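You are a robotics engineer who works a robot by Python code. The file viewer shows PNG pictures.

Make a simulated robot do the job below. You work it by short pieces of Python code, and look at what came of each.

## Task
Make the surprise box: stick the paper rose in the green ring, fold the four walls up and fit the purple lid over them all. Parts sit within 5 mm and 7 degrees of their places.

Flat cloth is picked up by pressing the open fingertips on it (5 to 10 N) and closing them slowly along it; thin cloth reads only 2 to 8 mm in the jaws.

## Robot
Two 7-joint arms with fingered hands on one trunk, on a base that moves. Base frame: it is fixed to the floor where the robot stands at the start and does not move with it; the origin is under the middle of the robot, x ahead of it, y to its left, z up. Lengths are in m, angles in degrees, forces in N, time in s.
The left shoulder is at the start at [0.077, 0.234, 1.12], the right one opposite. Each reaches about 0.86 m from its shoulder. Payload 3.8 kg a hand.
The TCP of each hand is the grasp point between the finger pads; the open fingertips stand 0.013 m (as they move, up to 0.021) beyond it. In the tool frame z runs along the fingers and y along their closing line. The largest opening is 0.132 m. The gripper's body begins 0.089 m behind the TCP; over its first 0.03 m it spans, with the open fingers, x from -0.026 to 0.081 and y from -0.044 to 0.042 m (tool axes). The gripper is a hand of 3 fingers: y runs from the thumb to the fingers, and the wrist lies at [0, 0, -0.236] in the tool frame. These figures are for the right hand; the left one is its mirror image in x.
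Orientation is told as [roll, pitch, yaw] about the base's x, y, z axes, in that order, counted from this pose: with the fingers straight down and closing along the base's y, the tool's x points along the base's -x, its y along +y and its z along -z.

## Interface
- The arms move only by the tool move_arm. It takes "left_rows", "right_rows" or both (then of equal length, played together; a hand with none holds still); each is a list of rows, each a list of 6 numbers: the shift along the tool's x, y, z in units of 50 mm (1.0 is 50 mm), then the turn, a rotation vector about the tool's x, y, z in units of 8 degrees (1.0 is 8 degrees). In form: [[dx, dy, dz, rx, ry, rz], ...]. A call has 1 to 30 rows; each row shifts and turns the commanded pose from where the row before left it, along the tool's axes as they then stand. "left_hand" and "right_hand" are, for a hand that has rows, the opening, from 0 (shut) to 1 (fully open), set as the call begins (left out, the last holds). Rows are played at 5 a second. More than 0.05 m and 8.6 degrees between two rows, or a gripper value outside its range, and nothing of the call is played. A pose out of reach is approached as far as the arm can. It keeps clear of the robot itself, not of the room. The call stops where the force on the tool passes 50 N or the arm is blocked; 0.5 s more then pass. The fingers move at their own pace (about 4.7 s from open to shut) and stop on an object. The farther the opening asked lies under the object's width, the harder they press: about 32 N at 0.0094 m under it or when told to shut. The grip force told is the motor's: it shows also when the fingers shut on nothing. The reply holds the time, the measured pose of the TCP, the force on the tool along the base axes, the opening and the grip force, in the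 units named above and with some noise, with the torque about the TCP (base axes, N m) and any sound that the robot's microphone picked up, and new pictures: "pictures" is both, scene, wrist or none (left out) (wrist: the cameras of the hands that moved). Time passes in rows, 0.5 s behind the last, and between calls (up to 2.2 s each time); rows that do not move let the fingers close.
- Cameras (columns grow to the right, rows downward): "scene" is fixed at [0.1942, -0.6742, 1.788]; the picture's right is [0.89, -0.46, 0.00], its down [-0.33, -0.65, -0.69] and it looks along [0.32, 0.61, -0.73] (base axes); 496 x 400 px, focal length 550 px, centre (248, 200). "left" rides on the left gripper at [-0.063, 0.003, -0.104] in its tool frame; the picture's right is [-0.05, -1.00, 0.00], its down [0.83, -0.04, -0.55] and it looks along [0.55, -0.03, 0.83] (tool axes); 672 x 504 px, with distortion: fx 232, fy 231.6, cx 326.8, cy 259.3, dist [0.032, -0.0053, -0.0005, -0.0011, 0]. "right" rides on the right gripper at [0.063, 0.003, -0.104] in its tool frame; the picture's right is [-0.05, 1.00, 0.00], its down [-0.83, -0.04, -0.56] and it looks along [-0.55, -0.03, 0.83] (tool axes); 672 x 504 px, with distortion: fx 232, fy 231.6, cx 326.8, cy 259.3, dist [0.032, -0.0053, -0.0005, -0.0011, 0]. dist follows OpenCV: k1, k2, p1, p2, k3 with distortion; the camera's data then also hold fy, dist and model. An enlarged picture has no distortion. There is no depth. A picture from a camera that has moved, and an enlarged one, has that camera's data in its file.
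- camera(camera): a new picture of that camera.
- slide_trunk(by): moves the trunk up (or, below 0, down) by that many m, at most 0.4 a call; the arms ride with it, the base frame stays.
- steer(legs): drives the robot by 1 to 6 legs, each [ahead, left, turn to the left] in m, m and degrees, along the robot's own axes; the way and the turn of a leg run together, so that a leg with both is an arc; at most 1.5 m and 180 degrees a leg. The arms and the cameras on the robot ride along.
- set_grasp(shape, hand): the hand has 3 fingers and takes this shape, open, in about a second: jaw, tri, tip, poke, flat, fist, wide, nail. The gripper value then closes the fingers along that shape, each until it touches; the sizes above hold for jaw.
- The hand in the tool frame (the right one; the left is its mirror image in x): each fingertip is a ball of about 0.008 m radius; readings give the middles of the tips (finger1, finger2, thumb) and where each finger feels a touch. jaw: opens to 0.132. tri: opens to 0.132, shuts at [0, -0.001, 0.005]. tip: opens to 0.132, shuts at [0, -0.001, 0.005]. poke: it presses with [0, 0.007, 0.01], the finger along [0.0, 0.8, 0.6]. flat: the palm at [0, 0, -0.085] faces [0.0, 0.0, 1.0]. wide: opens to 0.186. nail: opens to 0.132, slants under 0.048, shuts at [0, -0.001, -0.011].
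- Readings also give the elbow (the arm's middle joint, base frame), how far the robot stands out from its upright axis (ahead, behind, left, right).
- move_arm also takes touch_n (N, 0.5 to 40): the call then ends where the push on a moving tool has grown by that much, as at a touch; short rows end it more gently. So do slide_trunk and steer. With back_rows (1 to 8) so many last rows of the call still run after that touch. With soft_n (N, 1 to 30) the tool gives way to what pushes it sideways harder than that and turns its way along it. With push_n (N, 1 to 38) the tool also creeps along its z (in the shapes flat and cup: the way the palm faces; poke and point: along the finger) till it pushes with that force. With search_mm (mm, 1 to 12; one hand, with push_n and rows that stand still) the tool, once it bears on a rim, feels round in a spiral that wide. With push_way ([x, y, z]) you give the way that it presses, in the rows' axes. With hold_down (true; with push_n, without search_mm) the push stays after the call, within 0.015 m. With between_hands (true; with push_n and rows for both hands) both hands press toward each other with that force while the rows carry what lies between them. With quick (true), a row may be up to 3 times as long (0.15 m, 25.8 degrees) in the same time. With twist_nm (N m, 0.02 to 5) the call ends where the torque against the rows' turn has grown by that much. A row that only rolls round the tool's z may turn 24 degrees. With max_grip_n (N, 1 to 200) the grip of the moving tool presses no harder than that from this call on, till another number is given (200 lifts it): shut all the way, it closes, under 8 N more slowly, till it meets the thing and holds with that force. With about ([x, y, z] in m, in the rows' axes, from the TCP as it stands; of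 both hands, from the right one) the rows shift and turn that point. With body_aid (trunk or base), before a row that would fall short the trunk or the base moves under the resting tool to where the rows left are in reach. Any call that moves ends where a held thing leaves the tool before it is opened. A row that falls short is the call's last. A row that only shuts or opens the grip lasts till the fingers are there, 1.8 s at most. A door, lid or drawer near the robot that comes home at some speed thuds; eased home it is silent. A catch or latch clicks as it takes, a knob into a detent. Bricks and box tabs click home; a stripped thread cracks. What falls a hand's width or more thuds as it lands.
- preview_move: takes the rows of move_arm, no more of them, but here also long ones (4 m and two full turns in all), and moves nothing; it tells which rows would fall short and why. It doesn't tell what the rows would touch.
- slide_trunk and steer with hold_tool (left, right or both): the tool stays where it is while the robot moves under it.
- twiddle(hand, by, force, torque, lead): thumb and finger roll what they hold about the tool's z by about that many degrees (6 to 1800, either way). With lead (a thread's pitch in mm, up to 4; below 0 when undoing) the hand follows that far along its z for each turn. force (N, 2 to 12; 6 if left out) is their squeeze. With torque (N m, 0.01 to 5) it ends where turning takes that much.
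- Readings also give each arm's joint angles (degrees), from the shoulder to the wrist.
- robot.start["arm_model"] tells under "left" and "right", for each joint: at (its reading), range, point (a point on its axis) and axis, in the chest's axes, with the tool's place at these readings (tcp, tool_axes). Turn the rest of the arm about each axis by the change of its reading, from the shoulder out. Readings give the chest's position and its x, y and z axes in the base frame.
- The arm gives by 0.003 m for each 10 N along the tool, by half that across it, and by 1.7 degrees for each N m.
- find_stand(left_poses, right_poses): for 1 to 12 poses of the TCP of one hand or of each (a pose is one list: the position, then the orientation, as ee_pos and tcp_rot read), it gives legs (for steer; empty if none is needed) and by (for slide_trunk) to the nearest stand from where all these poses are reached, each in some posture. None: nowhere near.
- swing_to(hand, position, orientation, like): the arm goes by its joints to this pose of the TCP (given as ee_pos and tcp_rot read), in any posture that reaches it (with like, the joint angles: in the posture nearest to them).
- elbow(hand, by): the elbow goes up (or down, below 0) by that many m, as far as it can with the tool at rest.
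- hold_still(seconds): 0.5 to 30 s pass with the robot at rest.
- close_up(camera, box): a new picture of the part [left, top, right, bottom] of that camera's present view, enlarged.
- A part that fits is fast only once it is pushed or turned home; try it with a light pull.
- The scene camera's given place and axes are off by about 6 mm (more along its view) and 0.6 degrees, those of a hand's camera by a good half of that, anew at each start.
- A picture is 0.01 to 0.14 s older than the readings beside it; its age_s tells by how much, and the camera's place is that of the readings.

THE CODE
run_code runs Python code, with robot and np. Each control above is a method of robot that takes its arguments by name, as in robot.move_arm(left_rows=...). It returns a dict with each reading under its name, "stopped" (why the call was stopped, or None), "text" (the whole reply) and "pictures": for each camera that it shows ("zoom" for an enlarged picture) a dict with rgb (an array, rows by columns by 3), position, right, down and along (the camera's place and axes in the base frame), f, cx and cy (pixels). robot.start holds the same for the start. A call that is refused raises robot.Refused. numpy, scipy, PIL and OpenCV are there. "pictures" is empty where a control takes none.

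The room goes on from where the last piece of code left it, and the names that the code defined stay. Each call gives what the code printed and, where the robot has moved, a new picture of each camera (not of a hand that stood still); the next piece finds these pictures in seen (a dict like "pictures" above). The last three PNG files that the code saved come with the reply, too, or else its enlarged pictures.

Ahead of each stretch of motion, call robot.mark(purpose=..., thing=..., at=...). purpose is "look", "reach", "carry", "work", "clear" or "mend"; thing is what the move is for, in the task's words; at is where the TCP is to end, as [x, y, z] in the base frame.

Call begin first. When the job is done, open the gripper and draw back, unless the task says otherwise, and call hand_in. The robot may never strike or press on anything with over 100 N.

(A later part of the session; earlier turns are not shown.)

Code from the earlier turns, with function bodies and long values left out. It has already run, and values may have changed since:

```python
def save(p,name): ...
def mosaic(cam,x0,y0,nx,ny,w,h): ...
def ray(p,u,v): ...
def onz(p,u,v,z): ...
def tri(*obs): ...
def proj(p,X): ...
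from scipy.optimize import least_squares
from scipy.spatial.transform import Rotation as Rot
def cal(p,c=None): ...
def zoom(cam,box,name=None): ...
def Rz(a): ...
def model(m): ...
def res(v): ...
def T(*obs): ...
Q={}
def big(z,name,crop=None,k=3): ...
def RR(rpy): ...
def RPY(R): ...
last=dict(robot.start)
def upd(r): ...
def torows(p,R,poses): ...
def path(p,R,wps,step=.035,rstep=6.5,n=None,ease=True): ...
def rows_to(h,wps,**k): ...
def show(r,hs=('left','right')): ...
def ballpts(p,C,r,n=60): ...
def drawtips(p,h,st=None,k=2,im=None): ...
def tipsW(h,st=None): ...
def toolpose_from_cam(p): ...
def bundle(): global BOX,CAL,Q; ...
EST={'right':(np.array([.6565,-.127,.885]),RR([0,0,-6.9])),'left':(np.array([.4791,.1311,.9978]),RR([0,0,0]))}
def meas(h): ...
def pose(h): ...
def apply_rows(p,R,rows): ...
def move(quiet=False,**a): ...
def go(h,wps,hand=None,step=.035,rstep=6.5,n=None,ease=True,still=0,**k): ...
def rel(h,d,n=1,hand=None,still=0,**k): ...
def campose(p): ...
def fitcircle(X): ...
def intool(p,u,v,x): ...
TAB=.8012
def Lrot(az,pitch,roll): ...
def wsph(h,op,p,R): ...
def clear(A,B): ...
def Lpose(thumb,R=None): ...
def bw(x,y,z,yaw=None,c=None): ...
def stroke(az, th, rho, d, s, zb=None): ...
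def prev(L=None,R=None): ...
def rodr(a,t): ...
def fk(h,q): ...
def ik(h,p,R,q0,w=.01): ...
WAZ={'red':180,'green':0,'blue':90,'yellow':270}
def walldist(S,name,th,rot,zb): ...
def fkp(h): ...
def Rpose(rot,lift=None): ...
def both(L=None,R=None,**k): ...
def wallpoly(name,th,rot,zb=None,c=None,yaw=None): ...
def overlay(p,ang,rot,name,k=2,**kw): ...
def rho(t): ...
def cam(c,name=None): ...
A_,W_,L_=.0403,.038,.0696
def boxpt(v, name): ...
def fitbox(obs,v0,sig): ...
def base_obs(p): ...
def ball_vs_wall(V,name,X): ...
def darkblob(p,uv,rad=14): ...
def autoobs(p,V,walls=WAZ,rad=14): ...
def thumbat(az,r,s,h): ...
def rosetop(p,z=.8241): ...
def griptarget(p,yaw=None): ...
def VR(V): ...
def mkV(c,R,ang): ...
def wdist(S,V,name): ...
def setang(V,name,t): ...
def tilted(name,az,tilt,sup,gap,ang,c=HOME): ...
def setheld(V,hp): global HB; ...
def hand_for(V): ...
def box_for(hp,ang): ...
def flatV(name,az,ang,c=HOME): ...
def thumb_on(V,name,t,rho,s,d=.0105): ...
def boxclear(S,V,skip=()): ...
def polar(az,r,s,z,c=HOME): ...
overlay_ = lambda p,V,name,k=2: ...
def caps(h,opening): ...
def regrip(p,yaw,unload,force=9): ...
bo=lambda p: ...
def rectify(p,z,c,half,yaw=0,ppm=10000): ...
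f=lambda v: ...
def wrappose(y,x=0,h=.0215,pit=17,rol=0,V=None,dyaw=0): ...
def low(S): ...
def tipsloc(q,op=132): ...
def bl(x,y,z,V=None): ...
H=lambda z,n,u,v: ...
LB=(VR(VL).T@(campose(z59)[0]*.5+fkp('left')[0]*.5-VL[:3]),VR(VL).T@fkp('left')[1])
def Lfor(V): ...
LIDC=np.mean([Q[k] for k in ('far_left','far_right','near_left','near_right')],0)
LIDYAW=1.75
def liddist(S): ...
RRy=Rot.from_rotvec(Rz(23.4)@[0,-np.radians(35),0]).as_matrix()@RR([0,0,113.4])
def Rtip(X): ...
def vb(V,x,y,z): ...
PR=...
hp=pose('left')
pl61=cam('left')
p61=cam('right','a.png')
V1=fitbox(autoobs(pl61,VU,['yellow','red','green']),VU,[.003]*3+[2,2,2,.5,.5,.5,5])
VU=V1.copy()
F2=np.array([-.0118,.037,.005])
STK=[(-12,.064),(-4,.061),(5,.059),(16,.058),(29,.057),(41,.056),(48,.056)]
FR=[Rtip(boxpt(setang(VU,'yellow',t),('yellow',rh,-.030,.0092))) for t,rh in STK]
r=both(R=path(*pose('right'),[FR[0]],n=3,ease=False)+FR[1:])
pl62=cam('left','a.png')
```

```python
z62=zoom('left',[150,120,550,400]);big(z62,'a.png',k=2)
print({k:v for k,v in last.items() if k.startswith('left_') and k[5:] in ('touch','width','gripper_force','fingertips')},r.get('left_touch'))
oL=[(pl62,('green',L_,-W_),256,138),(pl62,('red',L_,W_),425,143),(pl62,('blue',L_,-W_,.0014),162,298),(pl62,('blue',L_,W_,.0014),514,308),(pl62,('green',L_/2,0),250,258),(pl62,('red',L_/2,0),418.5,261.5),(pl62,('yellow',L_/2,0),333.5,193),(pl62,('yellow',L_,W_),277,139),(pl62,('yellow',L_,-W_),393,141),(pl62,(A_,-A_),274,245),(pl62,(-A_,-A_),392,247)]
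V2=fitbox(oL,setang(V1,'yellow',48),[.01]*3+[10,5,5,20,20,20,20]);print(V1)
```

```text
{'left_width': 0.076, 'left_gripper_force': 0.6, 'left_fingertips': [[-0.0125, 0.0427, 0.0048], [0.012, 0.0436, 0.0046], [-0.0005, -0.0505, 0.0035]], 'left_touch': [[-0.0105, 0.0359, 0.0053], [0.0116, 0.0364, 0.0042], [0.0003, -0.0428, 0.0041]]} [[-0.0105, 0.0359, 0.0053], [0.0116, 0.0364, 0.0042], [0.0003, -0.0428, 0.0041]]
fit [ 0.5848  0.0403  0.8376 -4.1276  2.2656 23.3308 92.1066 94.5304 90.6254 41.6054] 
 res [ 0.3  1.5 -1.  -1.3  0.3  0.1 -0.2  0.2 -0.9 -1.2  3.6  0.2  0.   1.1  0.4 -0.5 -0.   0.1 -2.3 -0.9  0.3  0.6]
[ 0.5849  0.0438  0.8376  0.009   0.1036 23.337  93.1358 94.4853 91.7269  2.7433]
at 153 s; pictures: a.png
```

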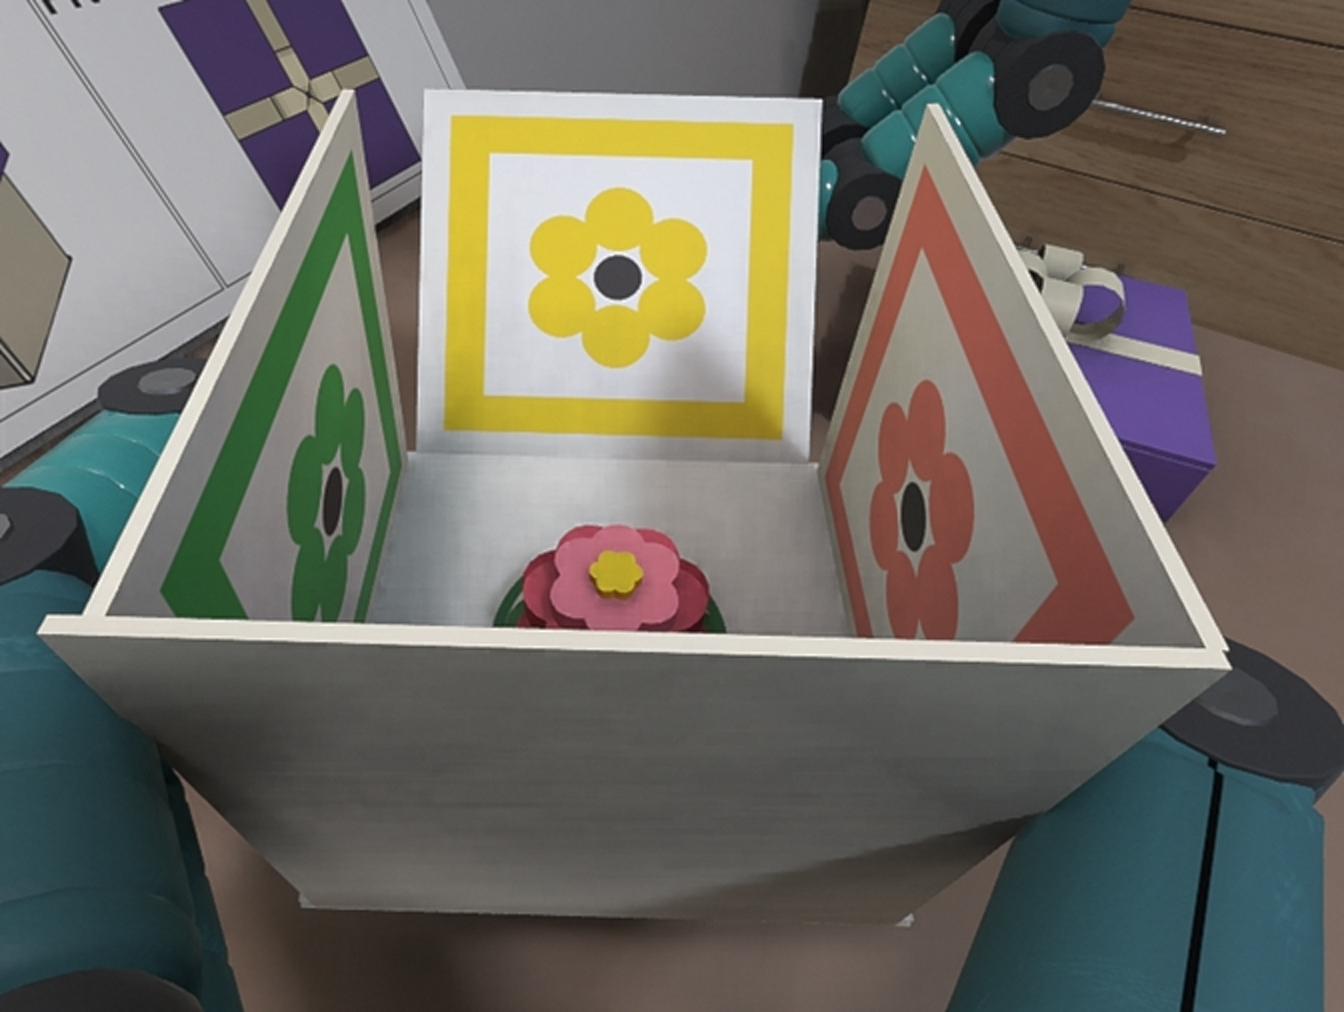

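```python
def setLB(V,p):
    global LB
    lp=campose(p)[0]*.5+fkp('left')[0]*.5
    LB=(VR(V).T@(lp-V[:3]),VR(V).T@fkp('left')[1]);EST['left']=(lp,fkp('left')[1])
setLB(V2,pl62)
VD=V2.copy();VD[:6]=[.5835,.0445,.8027,-.3,.5,23.3]
fin=pose('right')[0]+RRy@F2;floc=VR(V2).T@(fin-V2[:3]);print(ball_vs_wall(V2,'yellow',fkp('right')[0]+RRy@F2),RPY(Lfor(VD)[1]),low(wsph('left',78,*Lfor(VD))))
us=[.08,.25,.48,.7,.87,.97,1]
Vs=[V2+(VD-V2)*u_ for u_ in us]
robot.mark(purpose='carry',thing='box (set down)',at=[float(x) for x in Lfor(VD)[0]])
r=both([Lfor(V) for V in Vs],[Rtip(V[:3]+VR(V)@floc) for V in Vs])
pl63=cam('left');z63=zoom('left',[150,120,550,400]);big(z63,'a.png',k=2)
```

```text
[ 51.5858 -28.4726   9.4435] [  5.9739 -73.3928 -71.8593] 5.5
t 154.6 stopped: None
   left_ee_pos: [0.5917, 0.031, 0.8261]
   left_tcp_rot: [6.0, -73.7, -71.9]
   left_wrist_force: [-1.7, 0.8, 0.3]
   left_moment: [-0.02, 0.05, -0.03]
   left_width: 0.0759
   left_gripper_force: 0.6
   left_fingertips: [[-0.0125, 0.0427, 0.0048], [0.012, 0.0436, 0.0046], [-0.0005, -0.0505, 0.0035]]
   left_touch: [[-0.0112, 0.0358, 0.0048], [0.0122, 0.0368, 0.0052], [0.0001, -0.0434, 0.0045]]
   left_joint angles: [88.6, 59.8, -93.7, 92.0, -131.6, -18.3, -63.5]
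   right_ee_pos: [0.6211, -0.0445, 0.8562]
   right_tcp_rot: [-35.1, -0.2, 112.9]
   right_wrist_force: [0.4, -0.7, 0.5]
   right_moment: [0.03, 0.02, 0.02]
   right_width: 0.0569
   right_gripper_force: 0.1
   right_fingertips: [[0.0126, 0.0373, 0.0051], [-0.0125, 0.0365, 0.0053], [-0.0002, -0.0384, 0.0044]]
   right_touch: [-, [-0.0154, 0.0401, -0.0093], -]
   right_joint angles: [94.1, 49.3, -69.6, 99.7, 54.2, -64.9, -125.7]
   left joints allow a turn about the tool's z of: [130.0, -250.0]
   right joints allow a turn about the tool's z of: [360.0, -100.0]
   cmd left [0.5919 0.0306 0.8264] [  6.  -73.4 -71.9]
   cmd right [ 0.6188 -0.0437  0.8575] [-35.    0.  113.4]
   fk left [0.5907 0.0301 0.8273] [  5.5 -73.8 -71.4]
   fk right [ 0.6202 -0.0449  0.8567] [-35.1  -0.3 113.1]
at 155 s; pictures: scene, right, left, a.png
```

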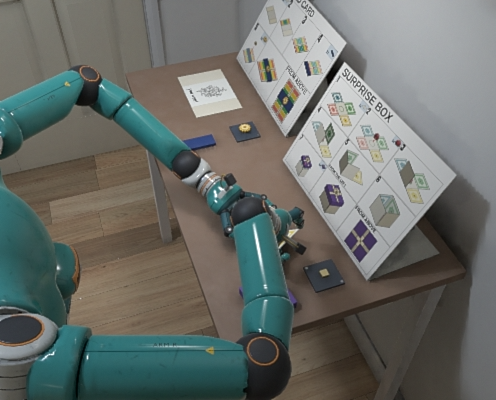

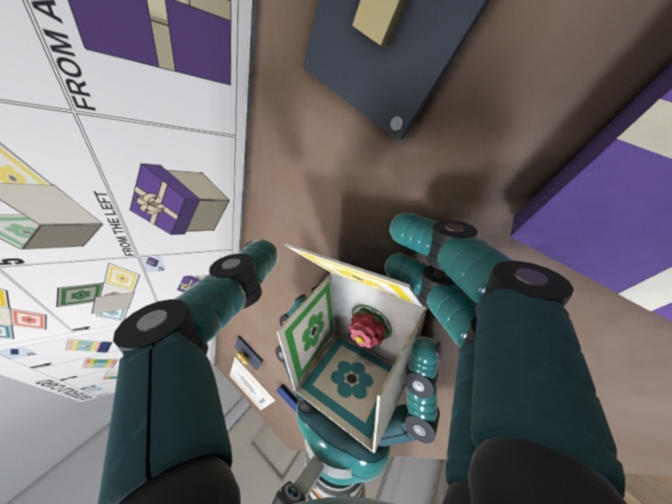

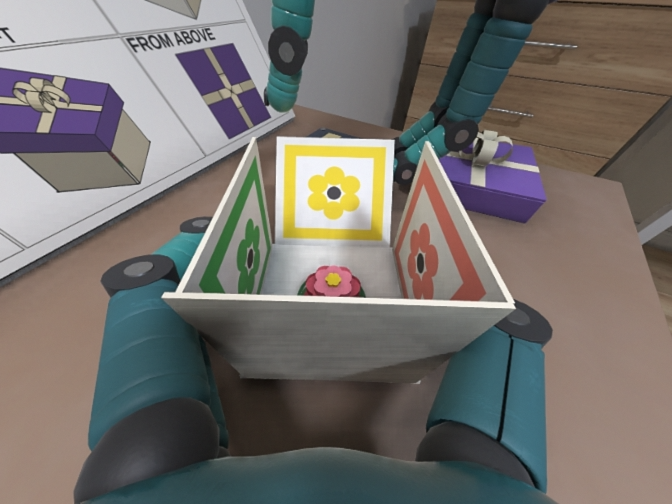

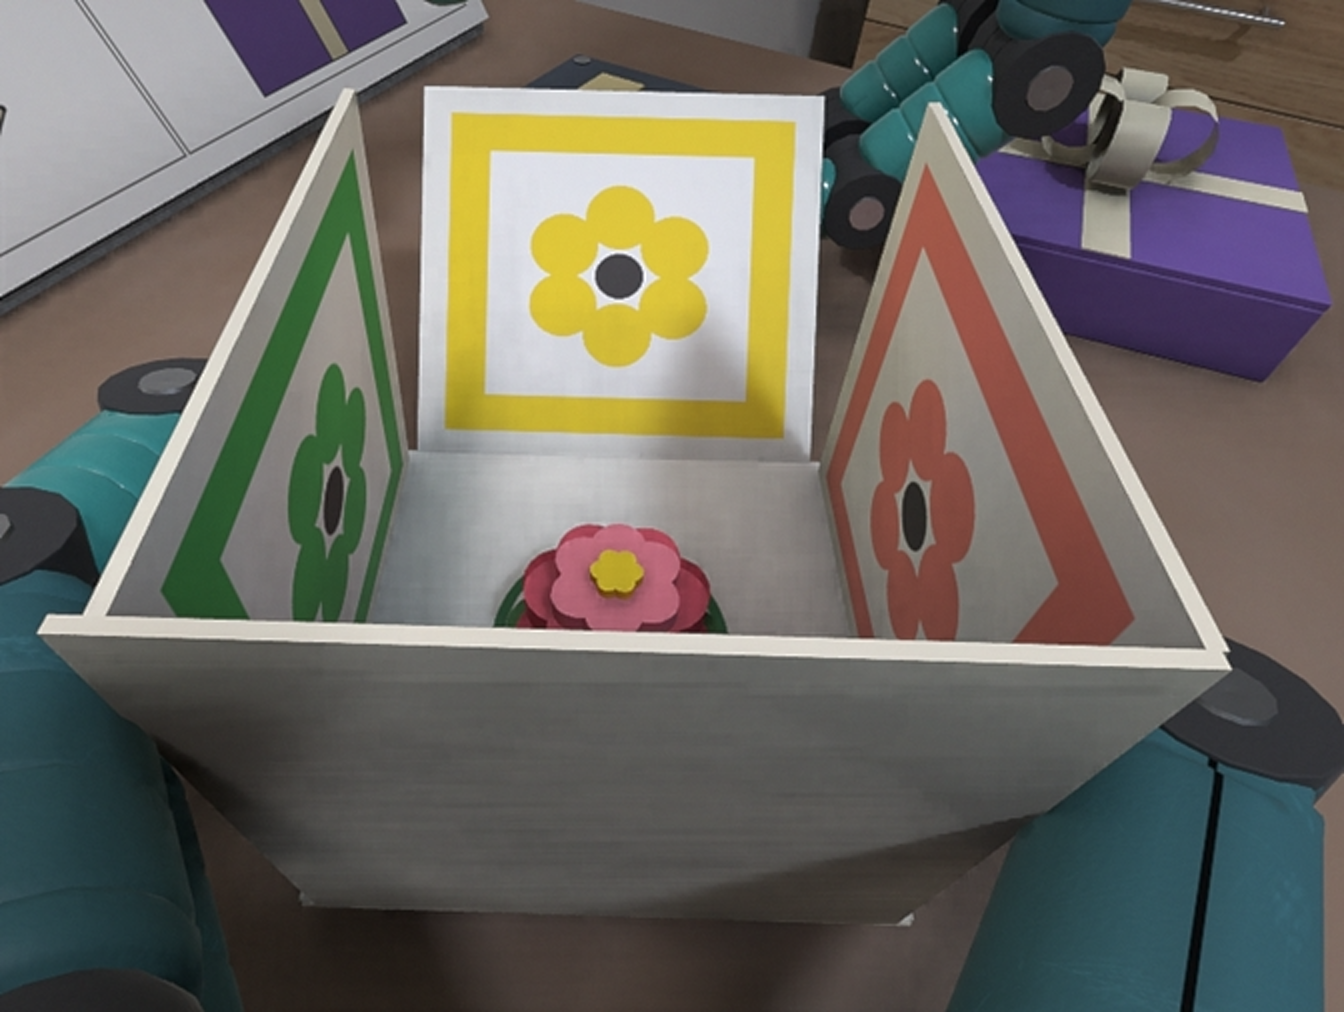

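```python
VD[3:5]=0
STK=[(47,.051),(55,.050),(64,.049),(73,.0475),(81,.0465),(86,.046),(89,.0455)]
FR=[Rtip(boxpt(setang(VD,'yellow',t),('yellow',rh,-.031,.0092))) for t,rh in STK]
hp=pose('left')
robot.mark(purpose='work',thing='yellow wall',at=[float(x) for x in FR[-1][0]])
r=both([(hp[0]-[0,0,.0012],hp[1])],FR)
pl64=cam('left');z64=zoom('left',[150,120,550,400]);big(z64,'a.png',k=2)
```

```text
t 156.3 stopped: None
   left_ee_pos: [0.5911, 0.0319, 0.8252]
   left_tcp_rot: [5.8, -73.8, -71.7]
   left_wrist_force: [-0.2, 0.3, 0.6]
   left_moment: [-0.03, 0.01, -0.01]
   left_width: 0.0759
   left_gripper_force: 0.7
   left_fingertips: [[-0.0125, 0.0427, 0.0048], [0.012, 0.0436, 0.0046], [-0.0005, -0.0505, 0.0035]]
   left_touch: [[-0.0115, 0.0359, 0.0056], [0.0124, 0.0365, 0.0049], [-0.0003, -0.043, 0.0041]]
   left_joint angles: [88.5, 59.7, -93.7, 91.8, -131.7, -18.4, -63.6]
   right_ee_pos: [0.6069, -0.0148, 0.8716]
   right_tcp_rot: [-35.1, -0.2, 112.9]
   right_wrist_force: [0.0, -0.4, -0.6]
   right_moment: [0.0, 0.01, 0.03]
   right_width: 0.0569
   right_gripper_force: 0.1
   right_fingertips: [[0.0126, 0.0373, 0.0051], [-0.0125, 0.0365, 0.0053], [-0.0002, -0.0384, 0.0044]]
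   right_touch: [-, [-0.019, 0.041, -0.0022], -]
   right_joint angles: [96.5, 46.1, -69.4, 100.9, 53.8, -68.9, -122.1]
   left joints allow a turn about the tool's z of: [130.0, -250.0]
   right joints allow a turn about the tool's z of: [360.0, -100.0]
   cmd left [0.5919 0.0306 0.8252] [  6.  -73.4 -71.9]
   cmd right [ 0.6048 -0.0139  0.8734] [-35.    0.  113.4]
   fk left [0.5911 0.0304 0.8263] [  6.  -73.8 -71.9]
   fk right [ 0.6068 -0.0158  0.8723] [-35.1  -0.2 113. ]
at 156 s; pictures: scene, right, a.png
```

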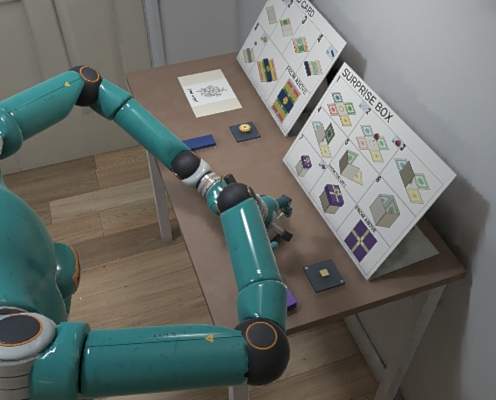

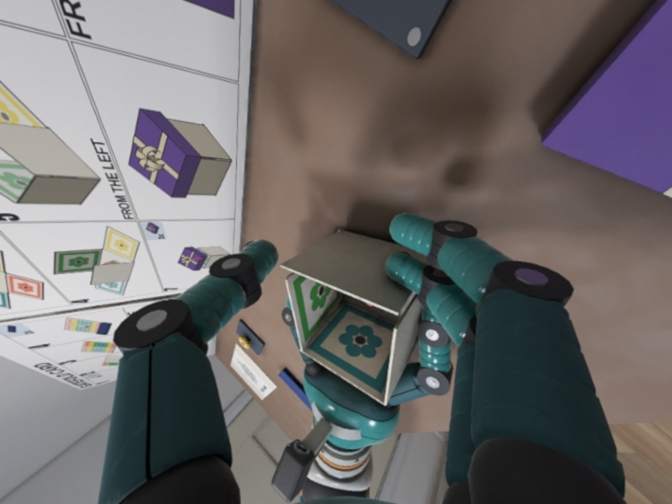

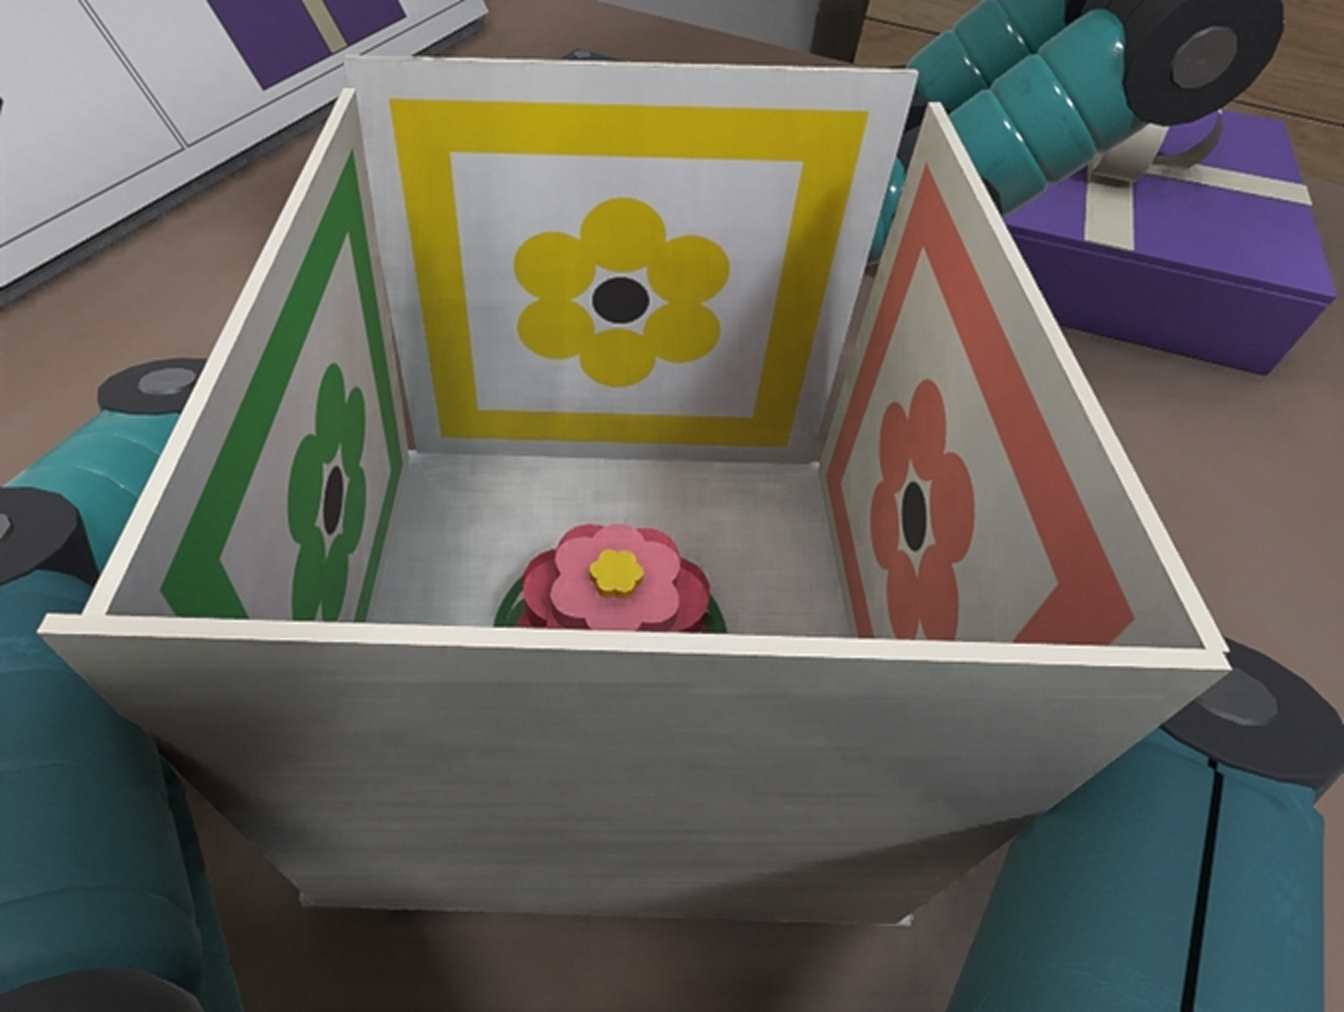

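```python
hp=pose('left');hr=pose('right');vy=Rz(23.3)@[0,1.,0]
r=both([(hp[0]-[0,0,.001],hp[1])],[(hr[0]+vy*d,hr[1]) for d in (.002,.004,.0047)],quiet=True)
z65=zoom('left',[150,120,550,400],'a.png')
BK=[Rtip(boxpt(setang(VD,'yellow',t),('yellow',rh,-.031,.0092))) for t,rh in [(90,.0455),(81,.047),(69,.049),(57,.051),(46,.053),(37,.057)]]
BK+=[Rtip(vb(VD,-.036,-.106,.835)),Rtip(vb(VD,-.042,-.115,.85))]
print([round(1000*liddist(wsph('right',56,*q))) for q in BK])
robot.mark(purpose='clear',thing='yellow wall',at=[float(x) for x in BK[-1][0]])
r=both(R=BK)
pl66=cam('left');z66=zoom('left',[150,120,550,400]);big(z66,'b.png',k=2);p66=cam('right')
print(r.get('left_touch'),r['left_gripper_force'])
```

```text
fk left [0.5913 0.0311 0.8256] [  6.2 -73.8 -72. ]
   fk right [ 0.6043 -0.011   0.8718] [-35.1  -0.3 113. ]
[45, 41, 34, 27, 20, 17, 19, 30]
t 159.2 stopped: None
   right_ee_pos: [0.6203, -0.0788, 0.8741]
   right_tcp_rot: [-35.1, -0.2, 112.9]
   right_wrist_force: [1.2, -0.8, 0.1]
   right_moment: [-0.03, -0.02, 0.01]
   right_width: 0.0568
   right_gripper_force: 0.1
   right_fingertips: [[0.0126, 0.0373, 0.0051], [-0.0125, 0.0365, 0.0053], [-0.0002, -0.0384, 0.0044]]
   right_joint angles: [93.7, 55.2, -68.0, 102.6, 57.6, -64.2, -128.8]
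   right joints allow a turn about the tool's z of: [360.0, -50.0]
   cmd right [ 0.6203 -0.0777  0.8753] [-35.    0.  113.4]
   fk right [ 0.6206 -0.0798  0.8734] [-35.1  -0.3 113.1]
[[-0.0107, 0.0367, 0.0049], [0.0123, 0.0373, 0.0054], [-0.0004, -0.0436, 0.0039]] 0.6
at 159 s; pictures: scene, right, a.png, b.png
```

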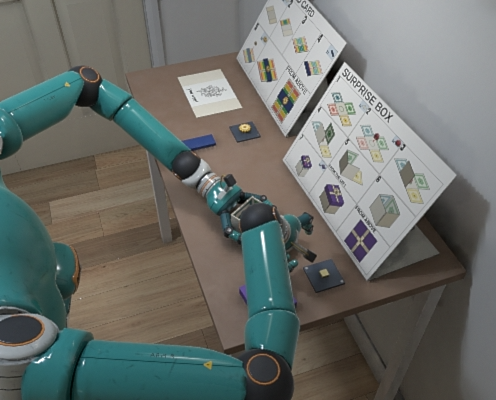

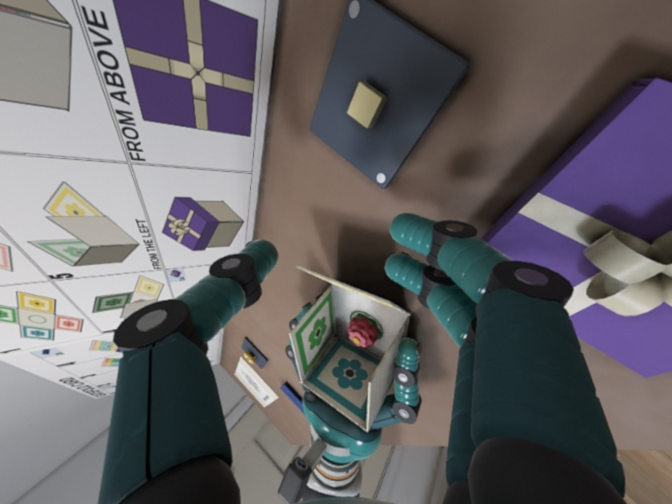

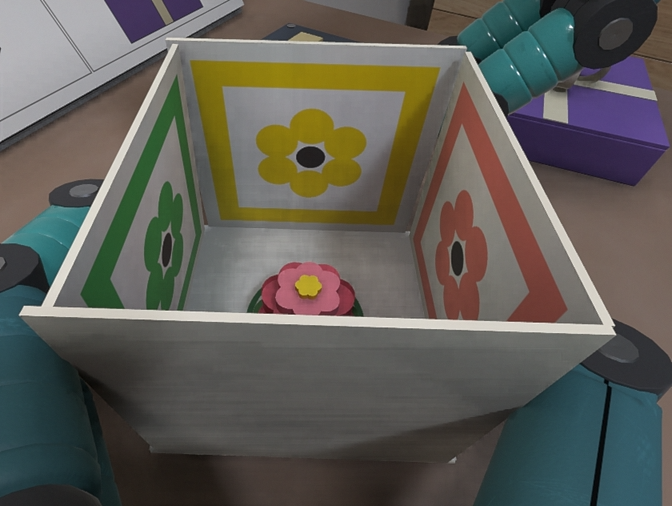

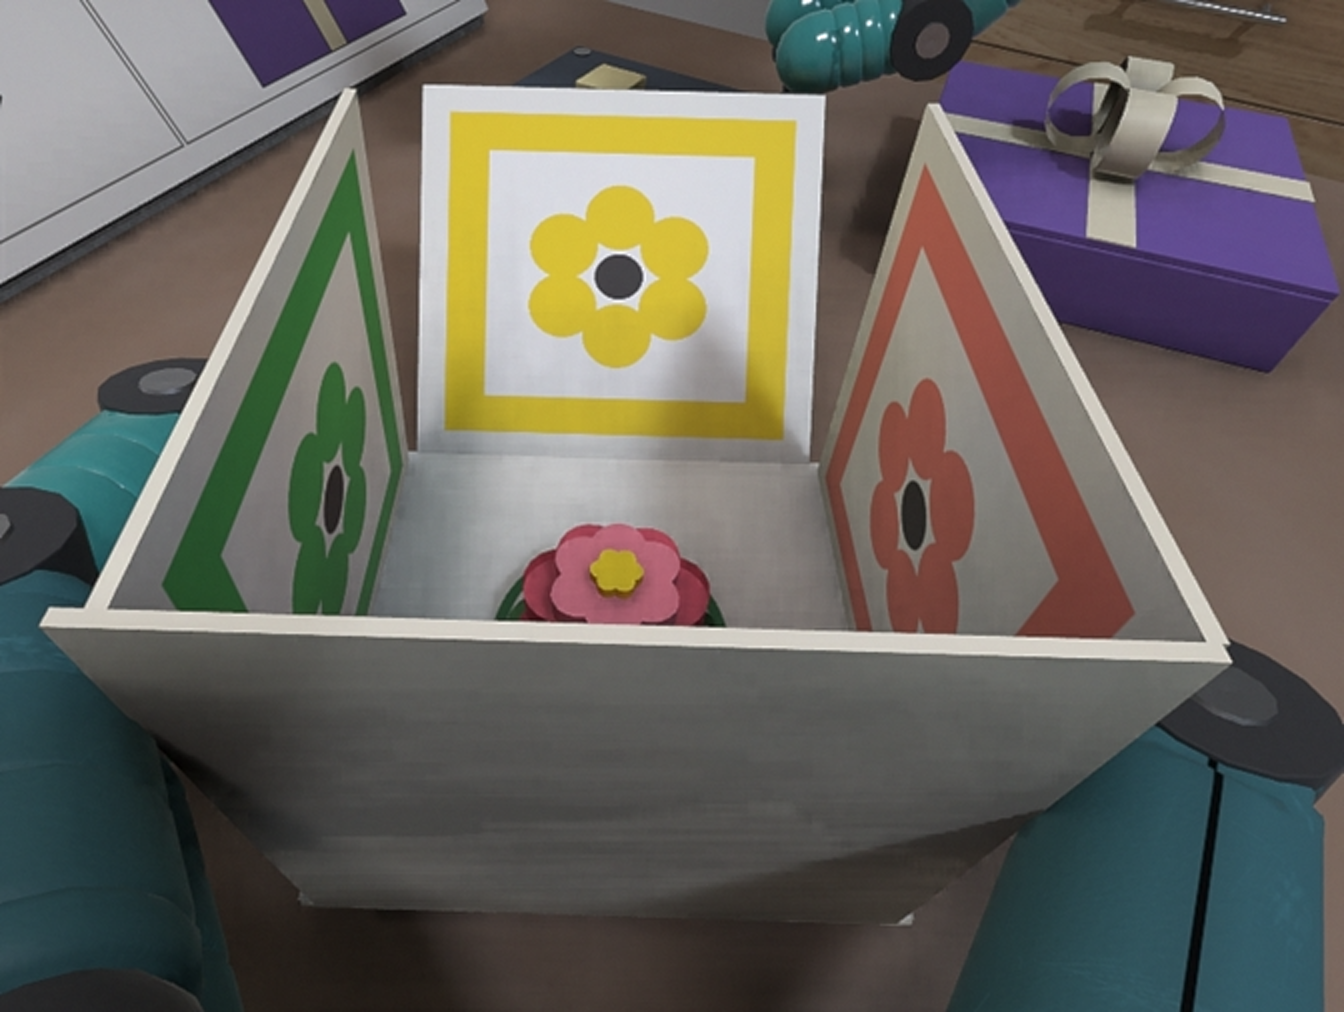

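```python
oL=[H(z66,('green',L_,-W_),356,89),H(z66,('red',L_,W_),928,103),H(z66,('blue',L_,-W_),49,607),H(z66,('blue',L_,-W_,.0014),40,626),H(z66,('blue',L_,W_,.0014),1232,663),H(z66,('green',L_/2,0),333,499),H(z66,('red',L_/2,0),914,514),H(z66,(A_,-A_),408,452),H(z66,(-A_,-A_),818,464),H(z66,('green',L_,W_),107,608),H(z66,('red',L_,-W_),1205,644),H(z66,('yellow',L_,W_),423,85),H(z66,('yellow',L_,-W_),826,96),H(z66,('yellow',L_/2,0),619,276)]
VF=fitbox(oL,setang(VD,'yellow',45),[.01]*3+[5,5,5,20,20,20,20]);print(campose(z66),fkp('left')[0])
oR=autoobs(p66,VF,['green','blue'],8)+[(p66,('yellow',L_,W_),297,267),(p66,('yellow',L_,-W_),411,313),(p66,('blue',L_,W_),366,427)]
VFr=fitbox(oR,VF,[.01]*3+[.3,.3,.3,.2,.2,.2,3]);print(campose(p66),fkp('right')[0])
GZ=.0182
def lidhand(c,R): return (c+R@[0,0,GZ],R@RR([0,0,90]))
def hook(V,th,al,dl,out=0.):
    tip=boxpt(setang(V,'yellow',th),('yellow',L_,0,.0014));R=VR(V)@Rot.from_euler('x',al,degrees=True).as_matrix()
    return tip+R@[0,.0427-out,-dl],R
LG=lidhand(np.r_[LIDC[:2],TAB],Rz(LIDYAW))
PG=path(*pose('right'),[(np.array([.57,-.11,.888]),Rot.from_matrix(np.array([RRy,LG[1]])).mean([.35,.65]).as_matrix()),(LG[0]+[0,0,.05],LG[1])],step=.025)
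HK=[hook(VF,45,28,-.02,.008),hook(VF,45,28,.009,.007),hook(VF,45,28,.010),hook(VF,60,22,.010),hook(VF,75,14,.008),hook(VF,90,9,.006),hook(VF,91,0,.006)]
print(len(PG),[round(1000*liddist(wsph('right',90,*q))) for q in PG])
print(prev(R=PG+[LG,(LG[0]+[0,0,.06],LG[1])]+[lidhand(*h) for h in HK]))
Sl=wsph('left',78,*fkp('left'))
print([round(1000*clear(wsph('right',88,*lidhand(*h)),Sl)) for h in HK])
def lidS(c,R,S):
    X=(S[:,:3]-c)@R-[0,0,.0108];return np.linalg.norm(np.maximum(abs(X)-[.0443,.0443,.0108],0),axis=1)-S[:,3]
print([(round(1000*lidS(*h,Sl).min()),int(lidS(*h,Sl).argmin())) for h in HK+[hook(VF,91,0,d) for d in (.008,.01,.012,.015)]])
q=last['right_joint angles']
for h in HK: q,mg,e=ik('right',*lidhand(*h),q,w=.002);print(q.round(0))
```

```text
fit [ 0.5818  0.0455  0.8019 -0.9428  0.2085 23.4101 92.6828 94.8546 91.803  42.6763] 
 res [ 0.8  0.6 -0.7  0.7  0.4  0.1 -0.3 -0.2 -0.1  0.2 -2.1 -0.8  2.2  0.6 -0.8 -0.6  1.  -0.3 -0.1  0.7 -0.  -0.8  0.8 -0.3 -0.5 -0.4 -0.2  0. ]
(array([0.5905, 0.031 , 0.8241]), array([  6.0498, -73.594 , -71.9512])) [0.5913 0.0311 0.8256]
fit [ 0.5808  0.037   0.8041 -1.1398  0.1187 20.3188 92.6828 94.917  91.8543 46.4198] 
 res [ -1.6  -3.1   4.5   0.5 -13.2  -0.7   4.8   4.9]
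(array([ 0.6216, -0.0794,  0.8726]), array([-35.134 ,  -0.2286, 112.88  ])) [ 0.6206 -0.0798  0.8734]
9 [19, 23, 21, 16, 18, 22, 20, 24, 30]
['every row is in reach']
[62, 34, 31, 30, 26, 20, 13]
[(54, 36), (25, 36), (24, 36), (24, 36), (17, 49), (8, 50), (-6, 50), (-8, 50), (-9, 50), (-11, 50), (-11, 50)]
[ 101.   32.  -52.   48.   97.  -93. -166.]
[  99.   30.  -52.   50.   96.  -90. -165.]
[  99.   30.  -53.   50.   96.  -90. -164.]
[ 104.   30.  -62.   54.   99.  -87. -159.]
[ 111.   29.  -74.   56.  102.  -84. -153.]
[ 116.   26.  -81.   56.  104.  -83. -149.]
[ 121.   21.  -91.   54.  105.  -82. -147.]
at 159 s; pictures: scene
```

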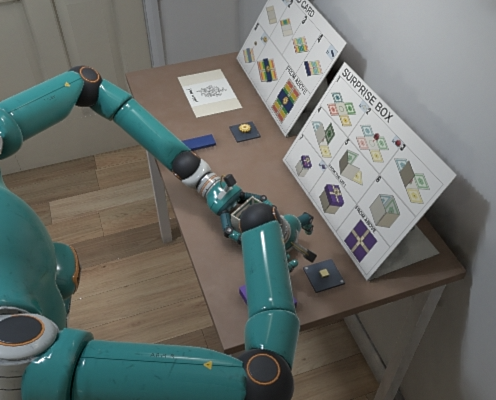

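```python
robot.mark(purpose='reach',thing='purple lid',at=[float(x) for x in LG[0]])
r=both(R=PG,right_hand=.83)
p67=cam('right');z67=zoom('right',[230,110,430,290],'a.png');print(campose(z67))
for k in ('far_left','far_right','near_left','near_right'): print(k,proj(cal(z67),Q[k]))
```

```text
t 161.4 stopped: None
   right_ee_pos: [0.5224, -0.1284, 0.8685]
   right_tcp_rot: [0.0, -0.1, 91.3]
   right_wrist_force: [0.3, -0.4, 0.1]
   right_moment: [0.02, 0.0, 0.01]
   right_width: 0.1078
   right_gripper_force: 0.0
   right_fingertips: [[0.0117, 0.0619, 0.0054], [-0.0119, 0.063, 0.0044], [-0.0003, -0.0645, 0.0044]]
   right_joint angles: [99.1, 54.1, -68.0, 96.4, 88.2, -90.7, -117.4]
   right joints allow a turn about the tool's z of: [290.0, -50.0]
   cmd right [ 0.5209 -0.1283  0.8694] [ 0.   0.  91.7]
   fk right [ 0.5219 -0.1299  0.8685] [ 0.  -0.1 91.3]
(array([ 0.5225, -0.1289,  0.8684]), array([ 0.0193, -0.0923, 91.2126]))
far_left [197.1837 460.1975]
far_right [123.8424 113.9922]
near_left [518.2938 443.8519]
near_right [564.0405  84.6125]
at 161 s; pictures: scene, right, a.png
```

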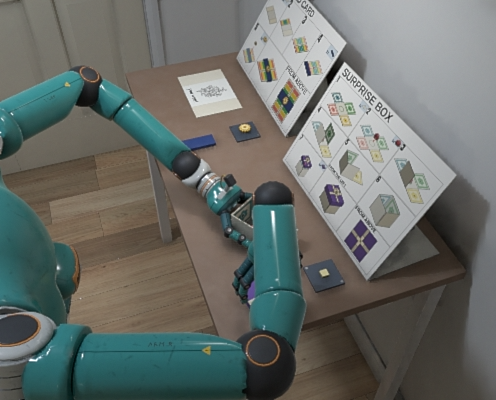

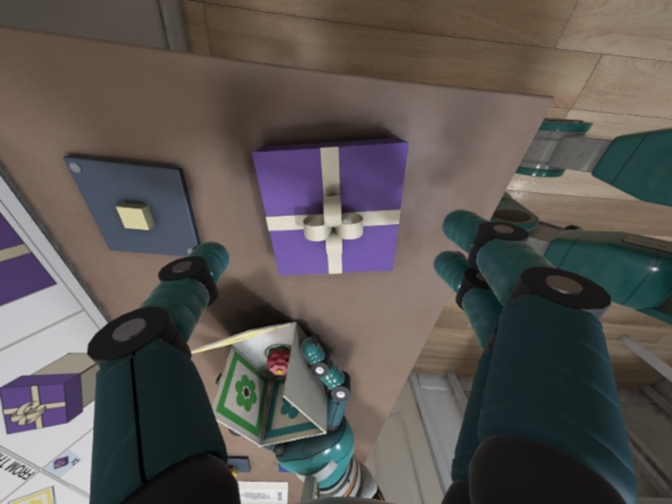

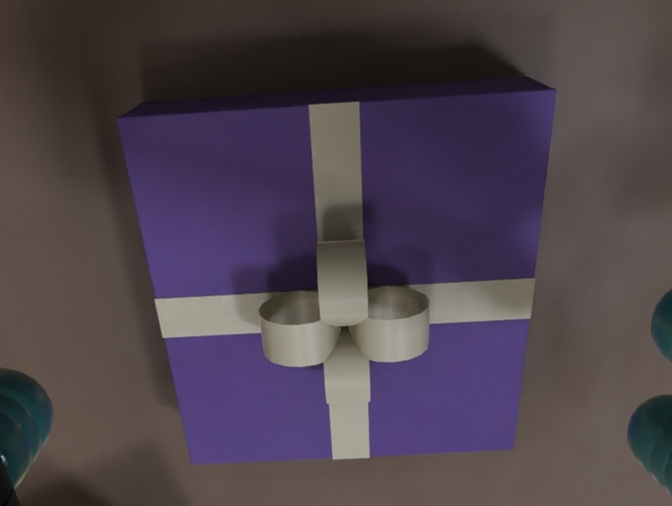

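```python
cs=np.array([onz(cal(z67),u+.5,v+.5,.8227) for u,v in [(191,464),(118,119),(514,449),(556,89)]]);cc=cs.mean(0);d=(cs[0]+cs[1]-cs[2]-cs[3])/2
print(cc,np.degrees(np.arctan2(d[1],d[0])),np.linalg.norm(d))
hp=pose('right');dl=cc[:2]-campose(z67)[0][:2];ly=np.degrees(np.arctan2(d[1],d[0]))+90-91.25+91.75
t=np.r_[hp[0][:2]+dl,.8198]
r=both(R=path(*hp,[(np.r_[t[:2],.845],RR([0,0,ly])),(t,None)],step=.012),right_hand=.78,quiet=True);print(r['right_wrist_force'],r['right_width'])
r=rel('right',[0,0,0],n=6,hand=0,max_grip_n=7)
p68=cam('right');z68=zoom('right',[195,105,485,325]);big(z68,'a.png',k=2)
```

```text
[ 0.5222 -0.1271  0.8227] 1.6874573950994833 0.0888477237065648
   fk right [ 0.5209 -0.1274  0.8167] [ 0.2 -0.  91.9]
[0.0, 0.4, -0.7] 0.1015
t 165.6 stopped: None
   right_ee_pos: [0.5215, -0.1262, 0.8176]
   right_tcp_rot: [0.0, -0.1, 91.9]
   right_wrist_force: [0.1, 0.0, -0.3]
   right_mean force: [0.07, 0.03, -0.08]
   right_moment: [0.04, 0.0, -0.04]
   right_width: 0.0825
   right_gripper_force: 6.9
   right_fingertips: [[0.0123, 0.0491, 0.0048], [-0.0121, 0.0486, 0.0048], [0.0006, -0.0519, 0.0037]]
   right_touch: [[0.011, 0.0425, 0.0058], [-0.0118, 0.0436, 0.0047], [-0.0003, -0.0468, 0.0029]]
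   right_joint angles: [94.6, 52.0, -69.9, 95.3, 83.7, -86.6, -118.1]
   right joints allow a turn about the tool's z of: [290.0, -50.0]
   cmd right [ 0.5205 -0.1265  0.8198] [ 0.   0.  92.2]
at 166 s; pictures: scene, right, a.png
```

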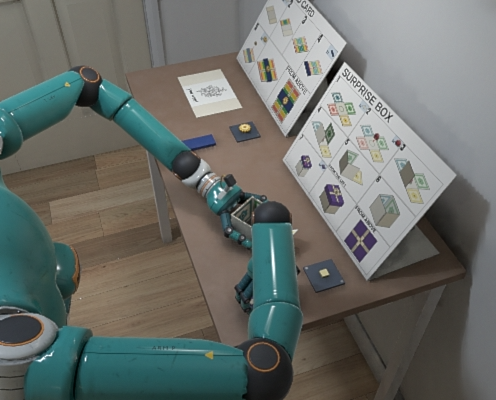

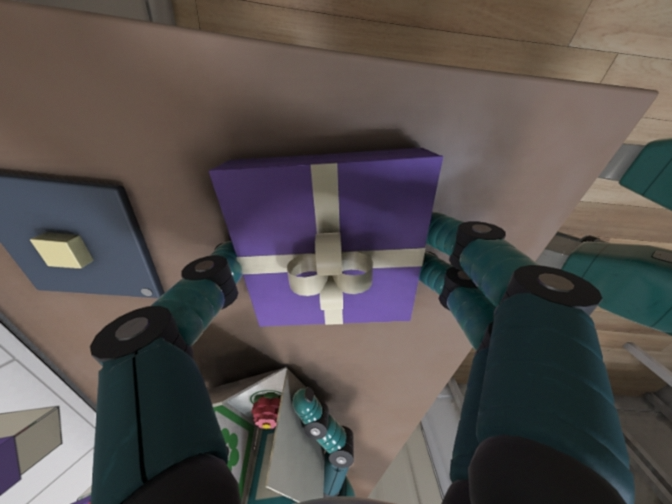

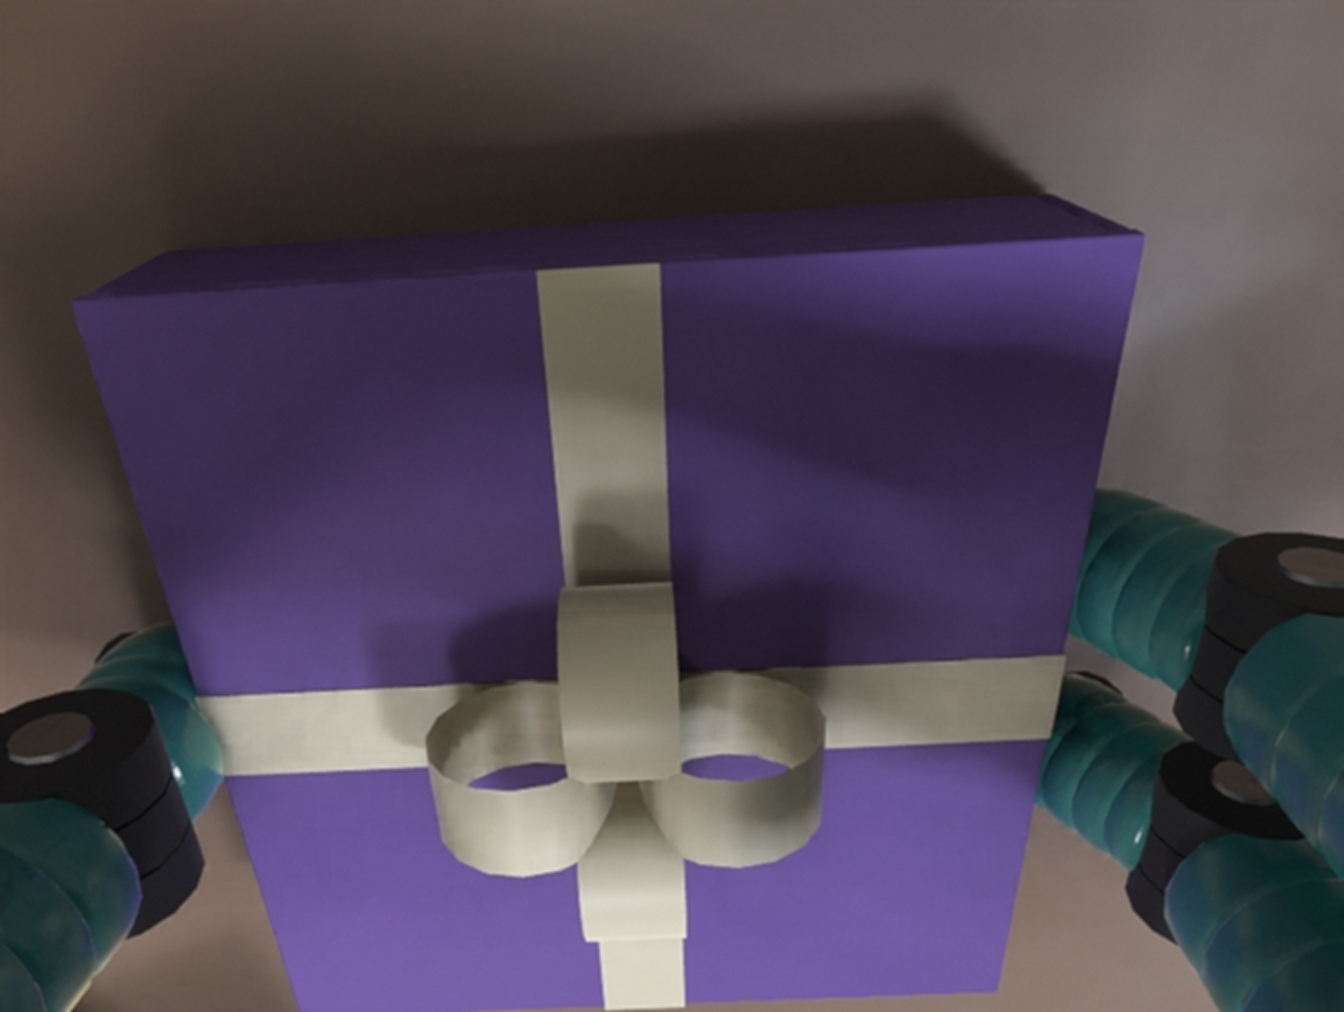

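```python
LO,LI,LH=.0443,.0428,.0215
def lidpt(v,x,y,z): return v[:3]+VR(v)@[x,y,z]
def fitlid(obs,v0,sig):
    v0=np.array(v0,float);ob=[(cal(p),n,np.array([u+.5,w+.5])) for p,n,u,w in obs]
    f=lambda v:np.r_[np.ravel([(proj(p,lidpt(v,*n))-u)/max(.7,p['f']*.0003/np.linalg.norm(p['position']-v0[:3])) for p,n,u in ob]),(v-v0)/sig]
    s=least_squares(f,v0,x_scale=[.001]*3+[1]*3,loss='soft_l1',f_scale=2);print('lid',s.x.round(4),s.fun[:-6].round(1));return s.x
lo=[H(z68,(LO,-LO,LH),73,301),H(z68,(-LO,-LO,LH),1145,234),H(z68,(LO,-LO,0),170,251),H(z68,(-LO,-LO,0),1048,195),(p68,(LO,LO,LH),260,326),(p68,(-LO,LO,LH),411,320)]
LV=fitlid(lo,[.522,-.127,TAB,0,0,1.8],[.01,.01,.01,.3,.3,3])
cp,crpy=campose(z68);LHB=(VR(LV).T@(cp-LV[:3]),VR(LV).T@RR(crpy));print(LHB[0],RPY(LHB[1]))
def lidhand(c,R): return (c+R@LHB[0],R@LHB[1])
EST['right']=((fkp('right')[0]+cp)/2,RR([0.05,-.05,91.9]))
VF[:3]=[.5822,.0455,.8027]
def hook(V,th,al,dl,out=0.,x=-.002):
    tip=boxpt(setang(V,'yellow',th),('yellow',L_,0,.0014));R=VR(V)@Rot.from_euler('x',al,degrees=True).as_matrix()
    return tip+R@[x,LI-out,-dl],R
h0=hook(VF,42.7,30,-.012,.008)
hp=pose('right');q1=lidhand(*hook(VF,42.7,28,-.032,.012,-.012))
PC=path(*hp,[(hp[0]+[0,0,.045],None),(hp[0]*.5+q1[0]*.5+[0,0,.04],Rot.from_matrix(np.array([hp[1],q1[1]])).mean().as_matrix()),q1,lidhand(*h0)],step=.022)
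def boxS(V): return np.array([[*boxpt(V,(w,a,b)),0] for w in WAZ for a in (L_/2,L_) for b in np.linspace(-W_,W_,9)])
def lidof(q): R=q[1]@LHB[1].T;return q[0]-R@LHB[0],R
print(len(PC),[round(1000*lidS(*lidof(q),boxS(VF)).min()) for q in PC],[round(1000*boxclear(wsph('right',84,*q),VF)) for q in PC],prev(R=PC))
```

```text
lid [ 0.5229 -0.1277  0.8003  0.3998  0.0663  2.229 ] [ 1.2  0.4 -0.3 -0.2 -2.   0.6  2.3 -0.4 -0.5 -0.3 -1.5 -0.4]
[-0.0019  0.0001  0.0156] [ 0.08    0.3548 89.5427]
12 [38, 34, 34, 30, 26, 35, 38, 36, 36, 32, 23, 12] [62, 63, 64, 61, 52, 47, 44, 42, 42, 43, 35, 26] ['every row is in reach']
at 166 s; pictures: scene
```

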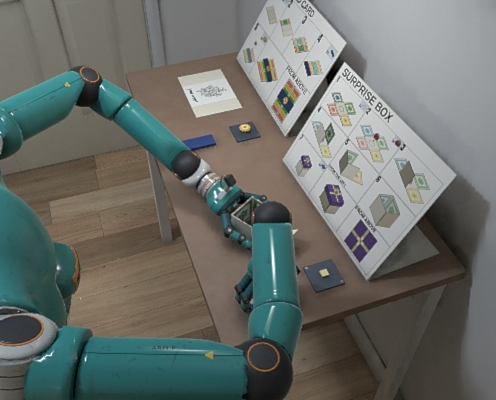

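```python
robot.mark(purpose='carry',thing='purple lid',at=[float(x) for x in PC[-1][0]])
r=both(R=PC)
pl69=cam('left');p69=cam('right');z69=zoom('left',[150,0,550,320]);big(z69,'a.png',k=2)
print(r.get('left_touch'))
```

```text
t 168.4 stopped: None
   right_ee_pos: [0.608, -0.0226, 0.8928]
   right_tcp_rot: [0.4, -28.6, 113.1]
   right_wrist_force: [-0.8, 0.6, -0.3]
   right_moment: [-0.02, -0.03, -0.02]
   right_width: 0.0825
   right_gripper_force: 7.0
   right_fingertips: [[0.0123, 0.0491, 0.0048], [-0.0121, 0.0486, 0.0048], [0.0006, -0.0519, 0.0037]]
   right_touch: [[0.0104, 0.0438, 0.0051], [-0.0117, 0.0435, 0.0051], [0.0002, -0.0464, 0.0029]]
   right_joint angles: [101.2, 33.3, -57.1, 49.6, 103.2, -89.4, -166.2]
   right joints allow a turn about the tool's z of: [350.0, 0.0]
   cmd right [ 0.6085 -0.0243  0.8915] [  0.6 -28.7 112.8]
   fk right [ 0.6085 -0.0222  0.893 ] [  0.4 -28.7 113.1]
[[-0.0112, 0.0359, 0.0051], [0.0125, 0.0371, 0.0042], [0.0, -0.043, 0.0038]]
at 168 s; pictures: scene, right, a.png
```

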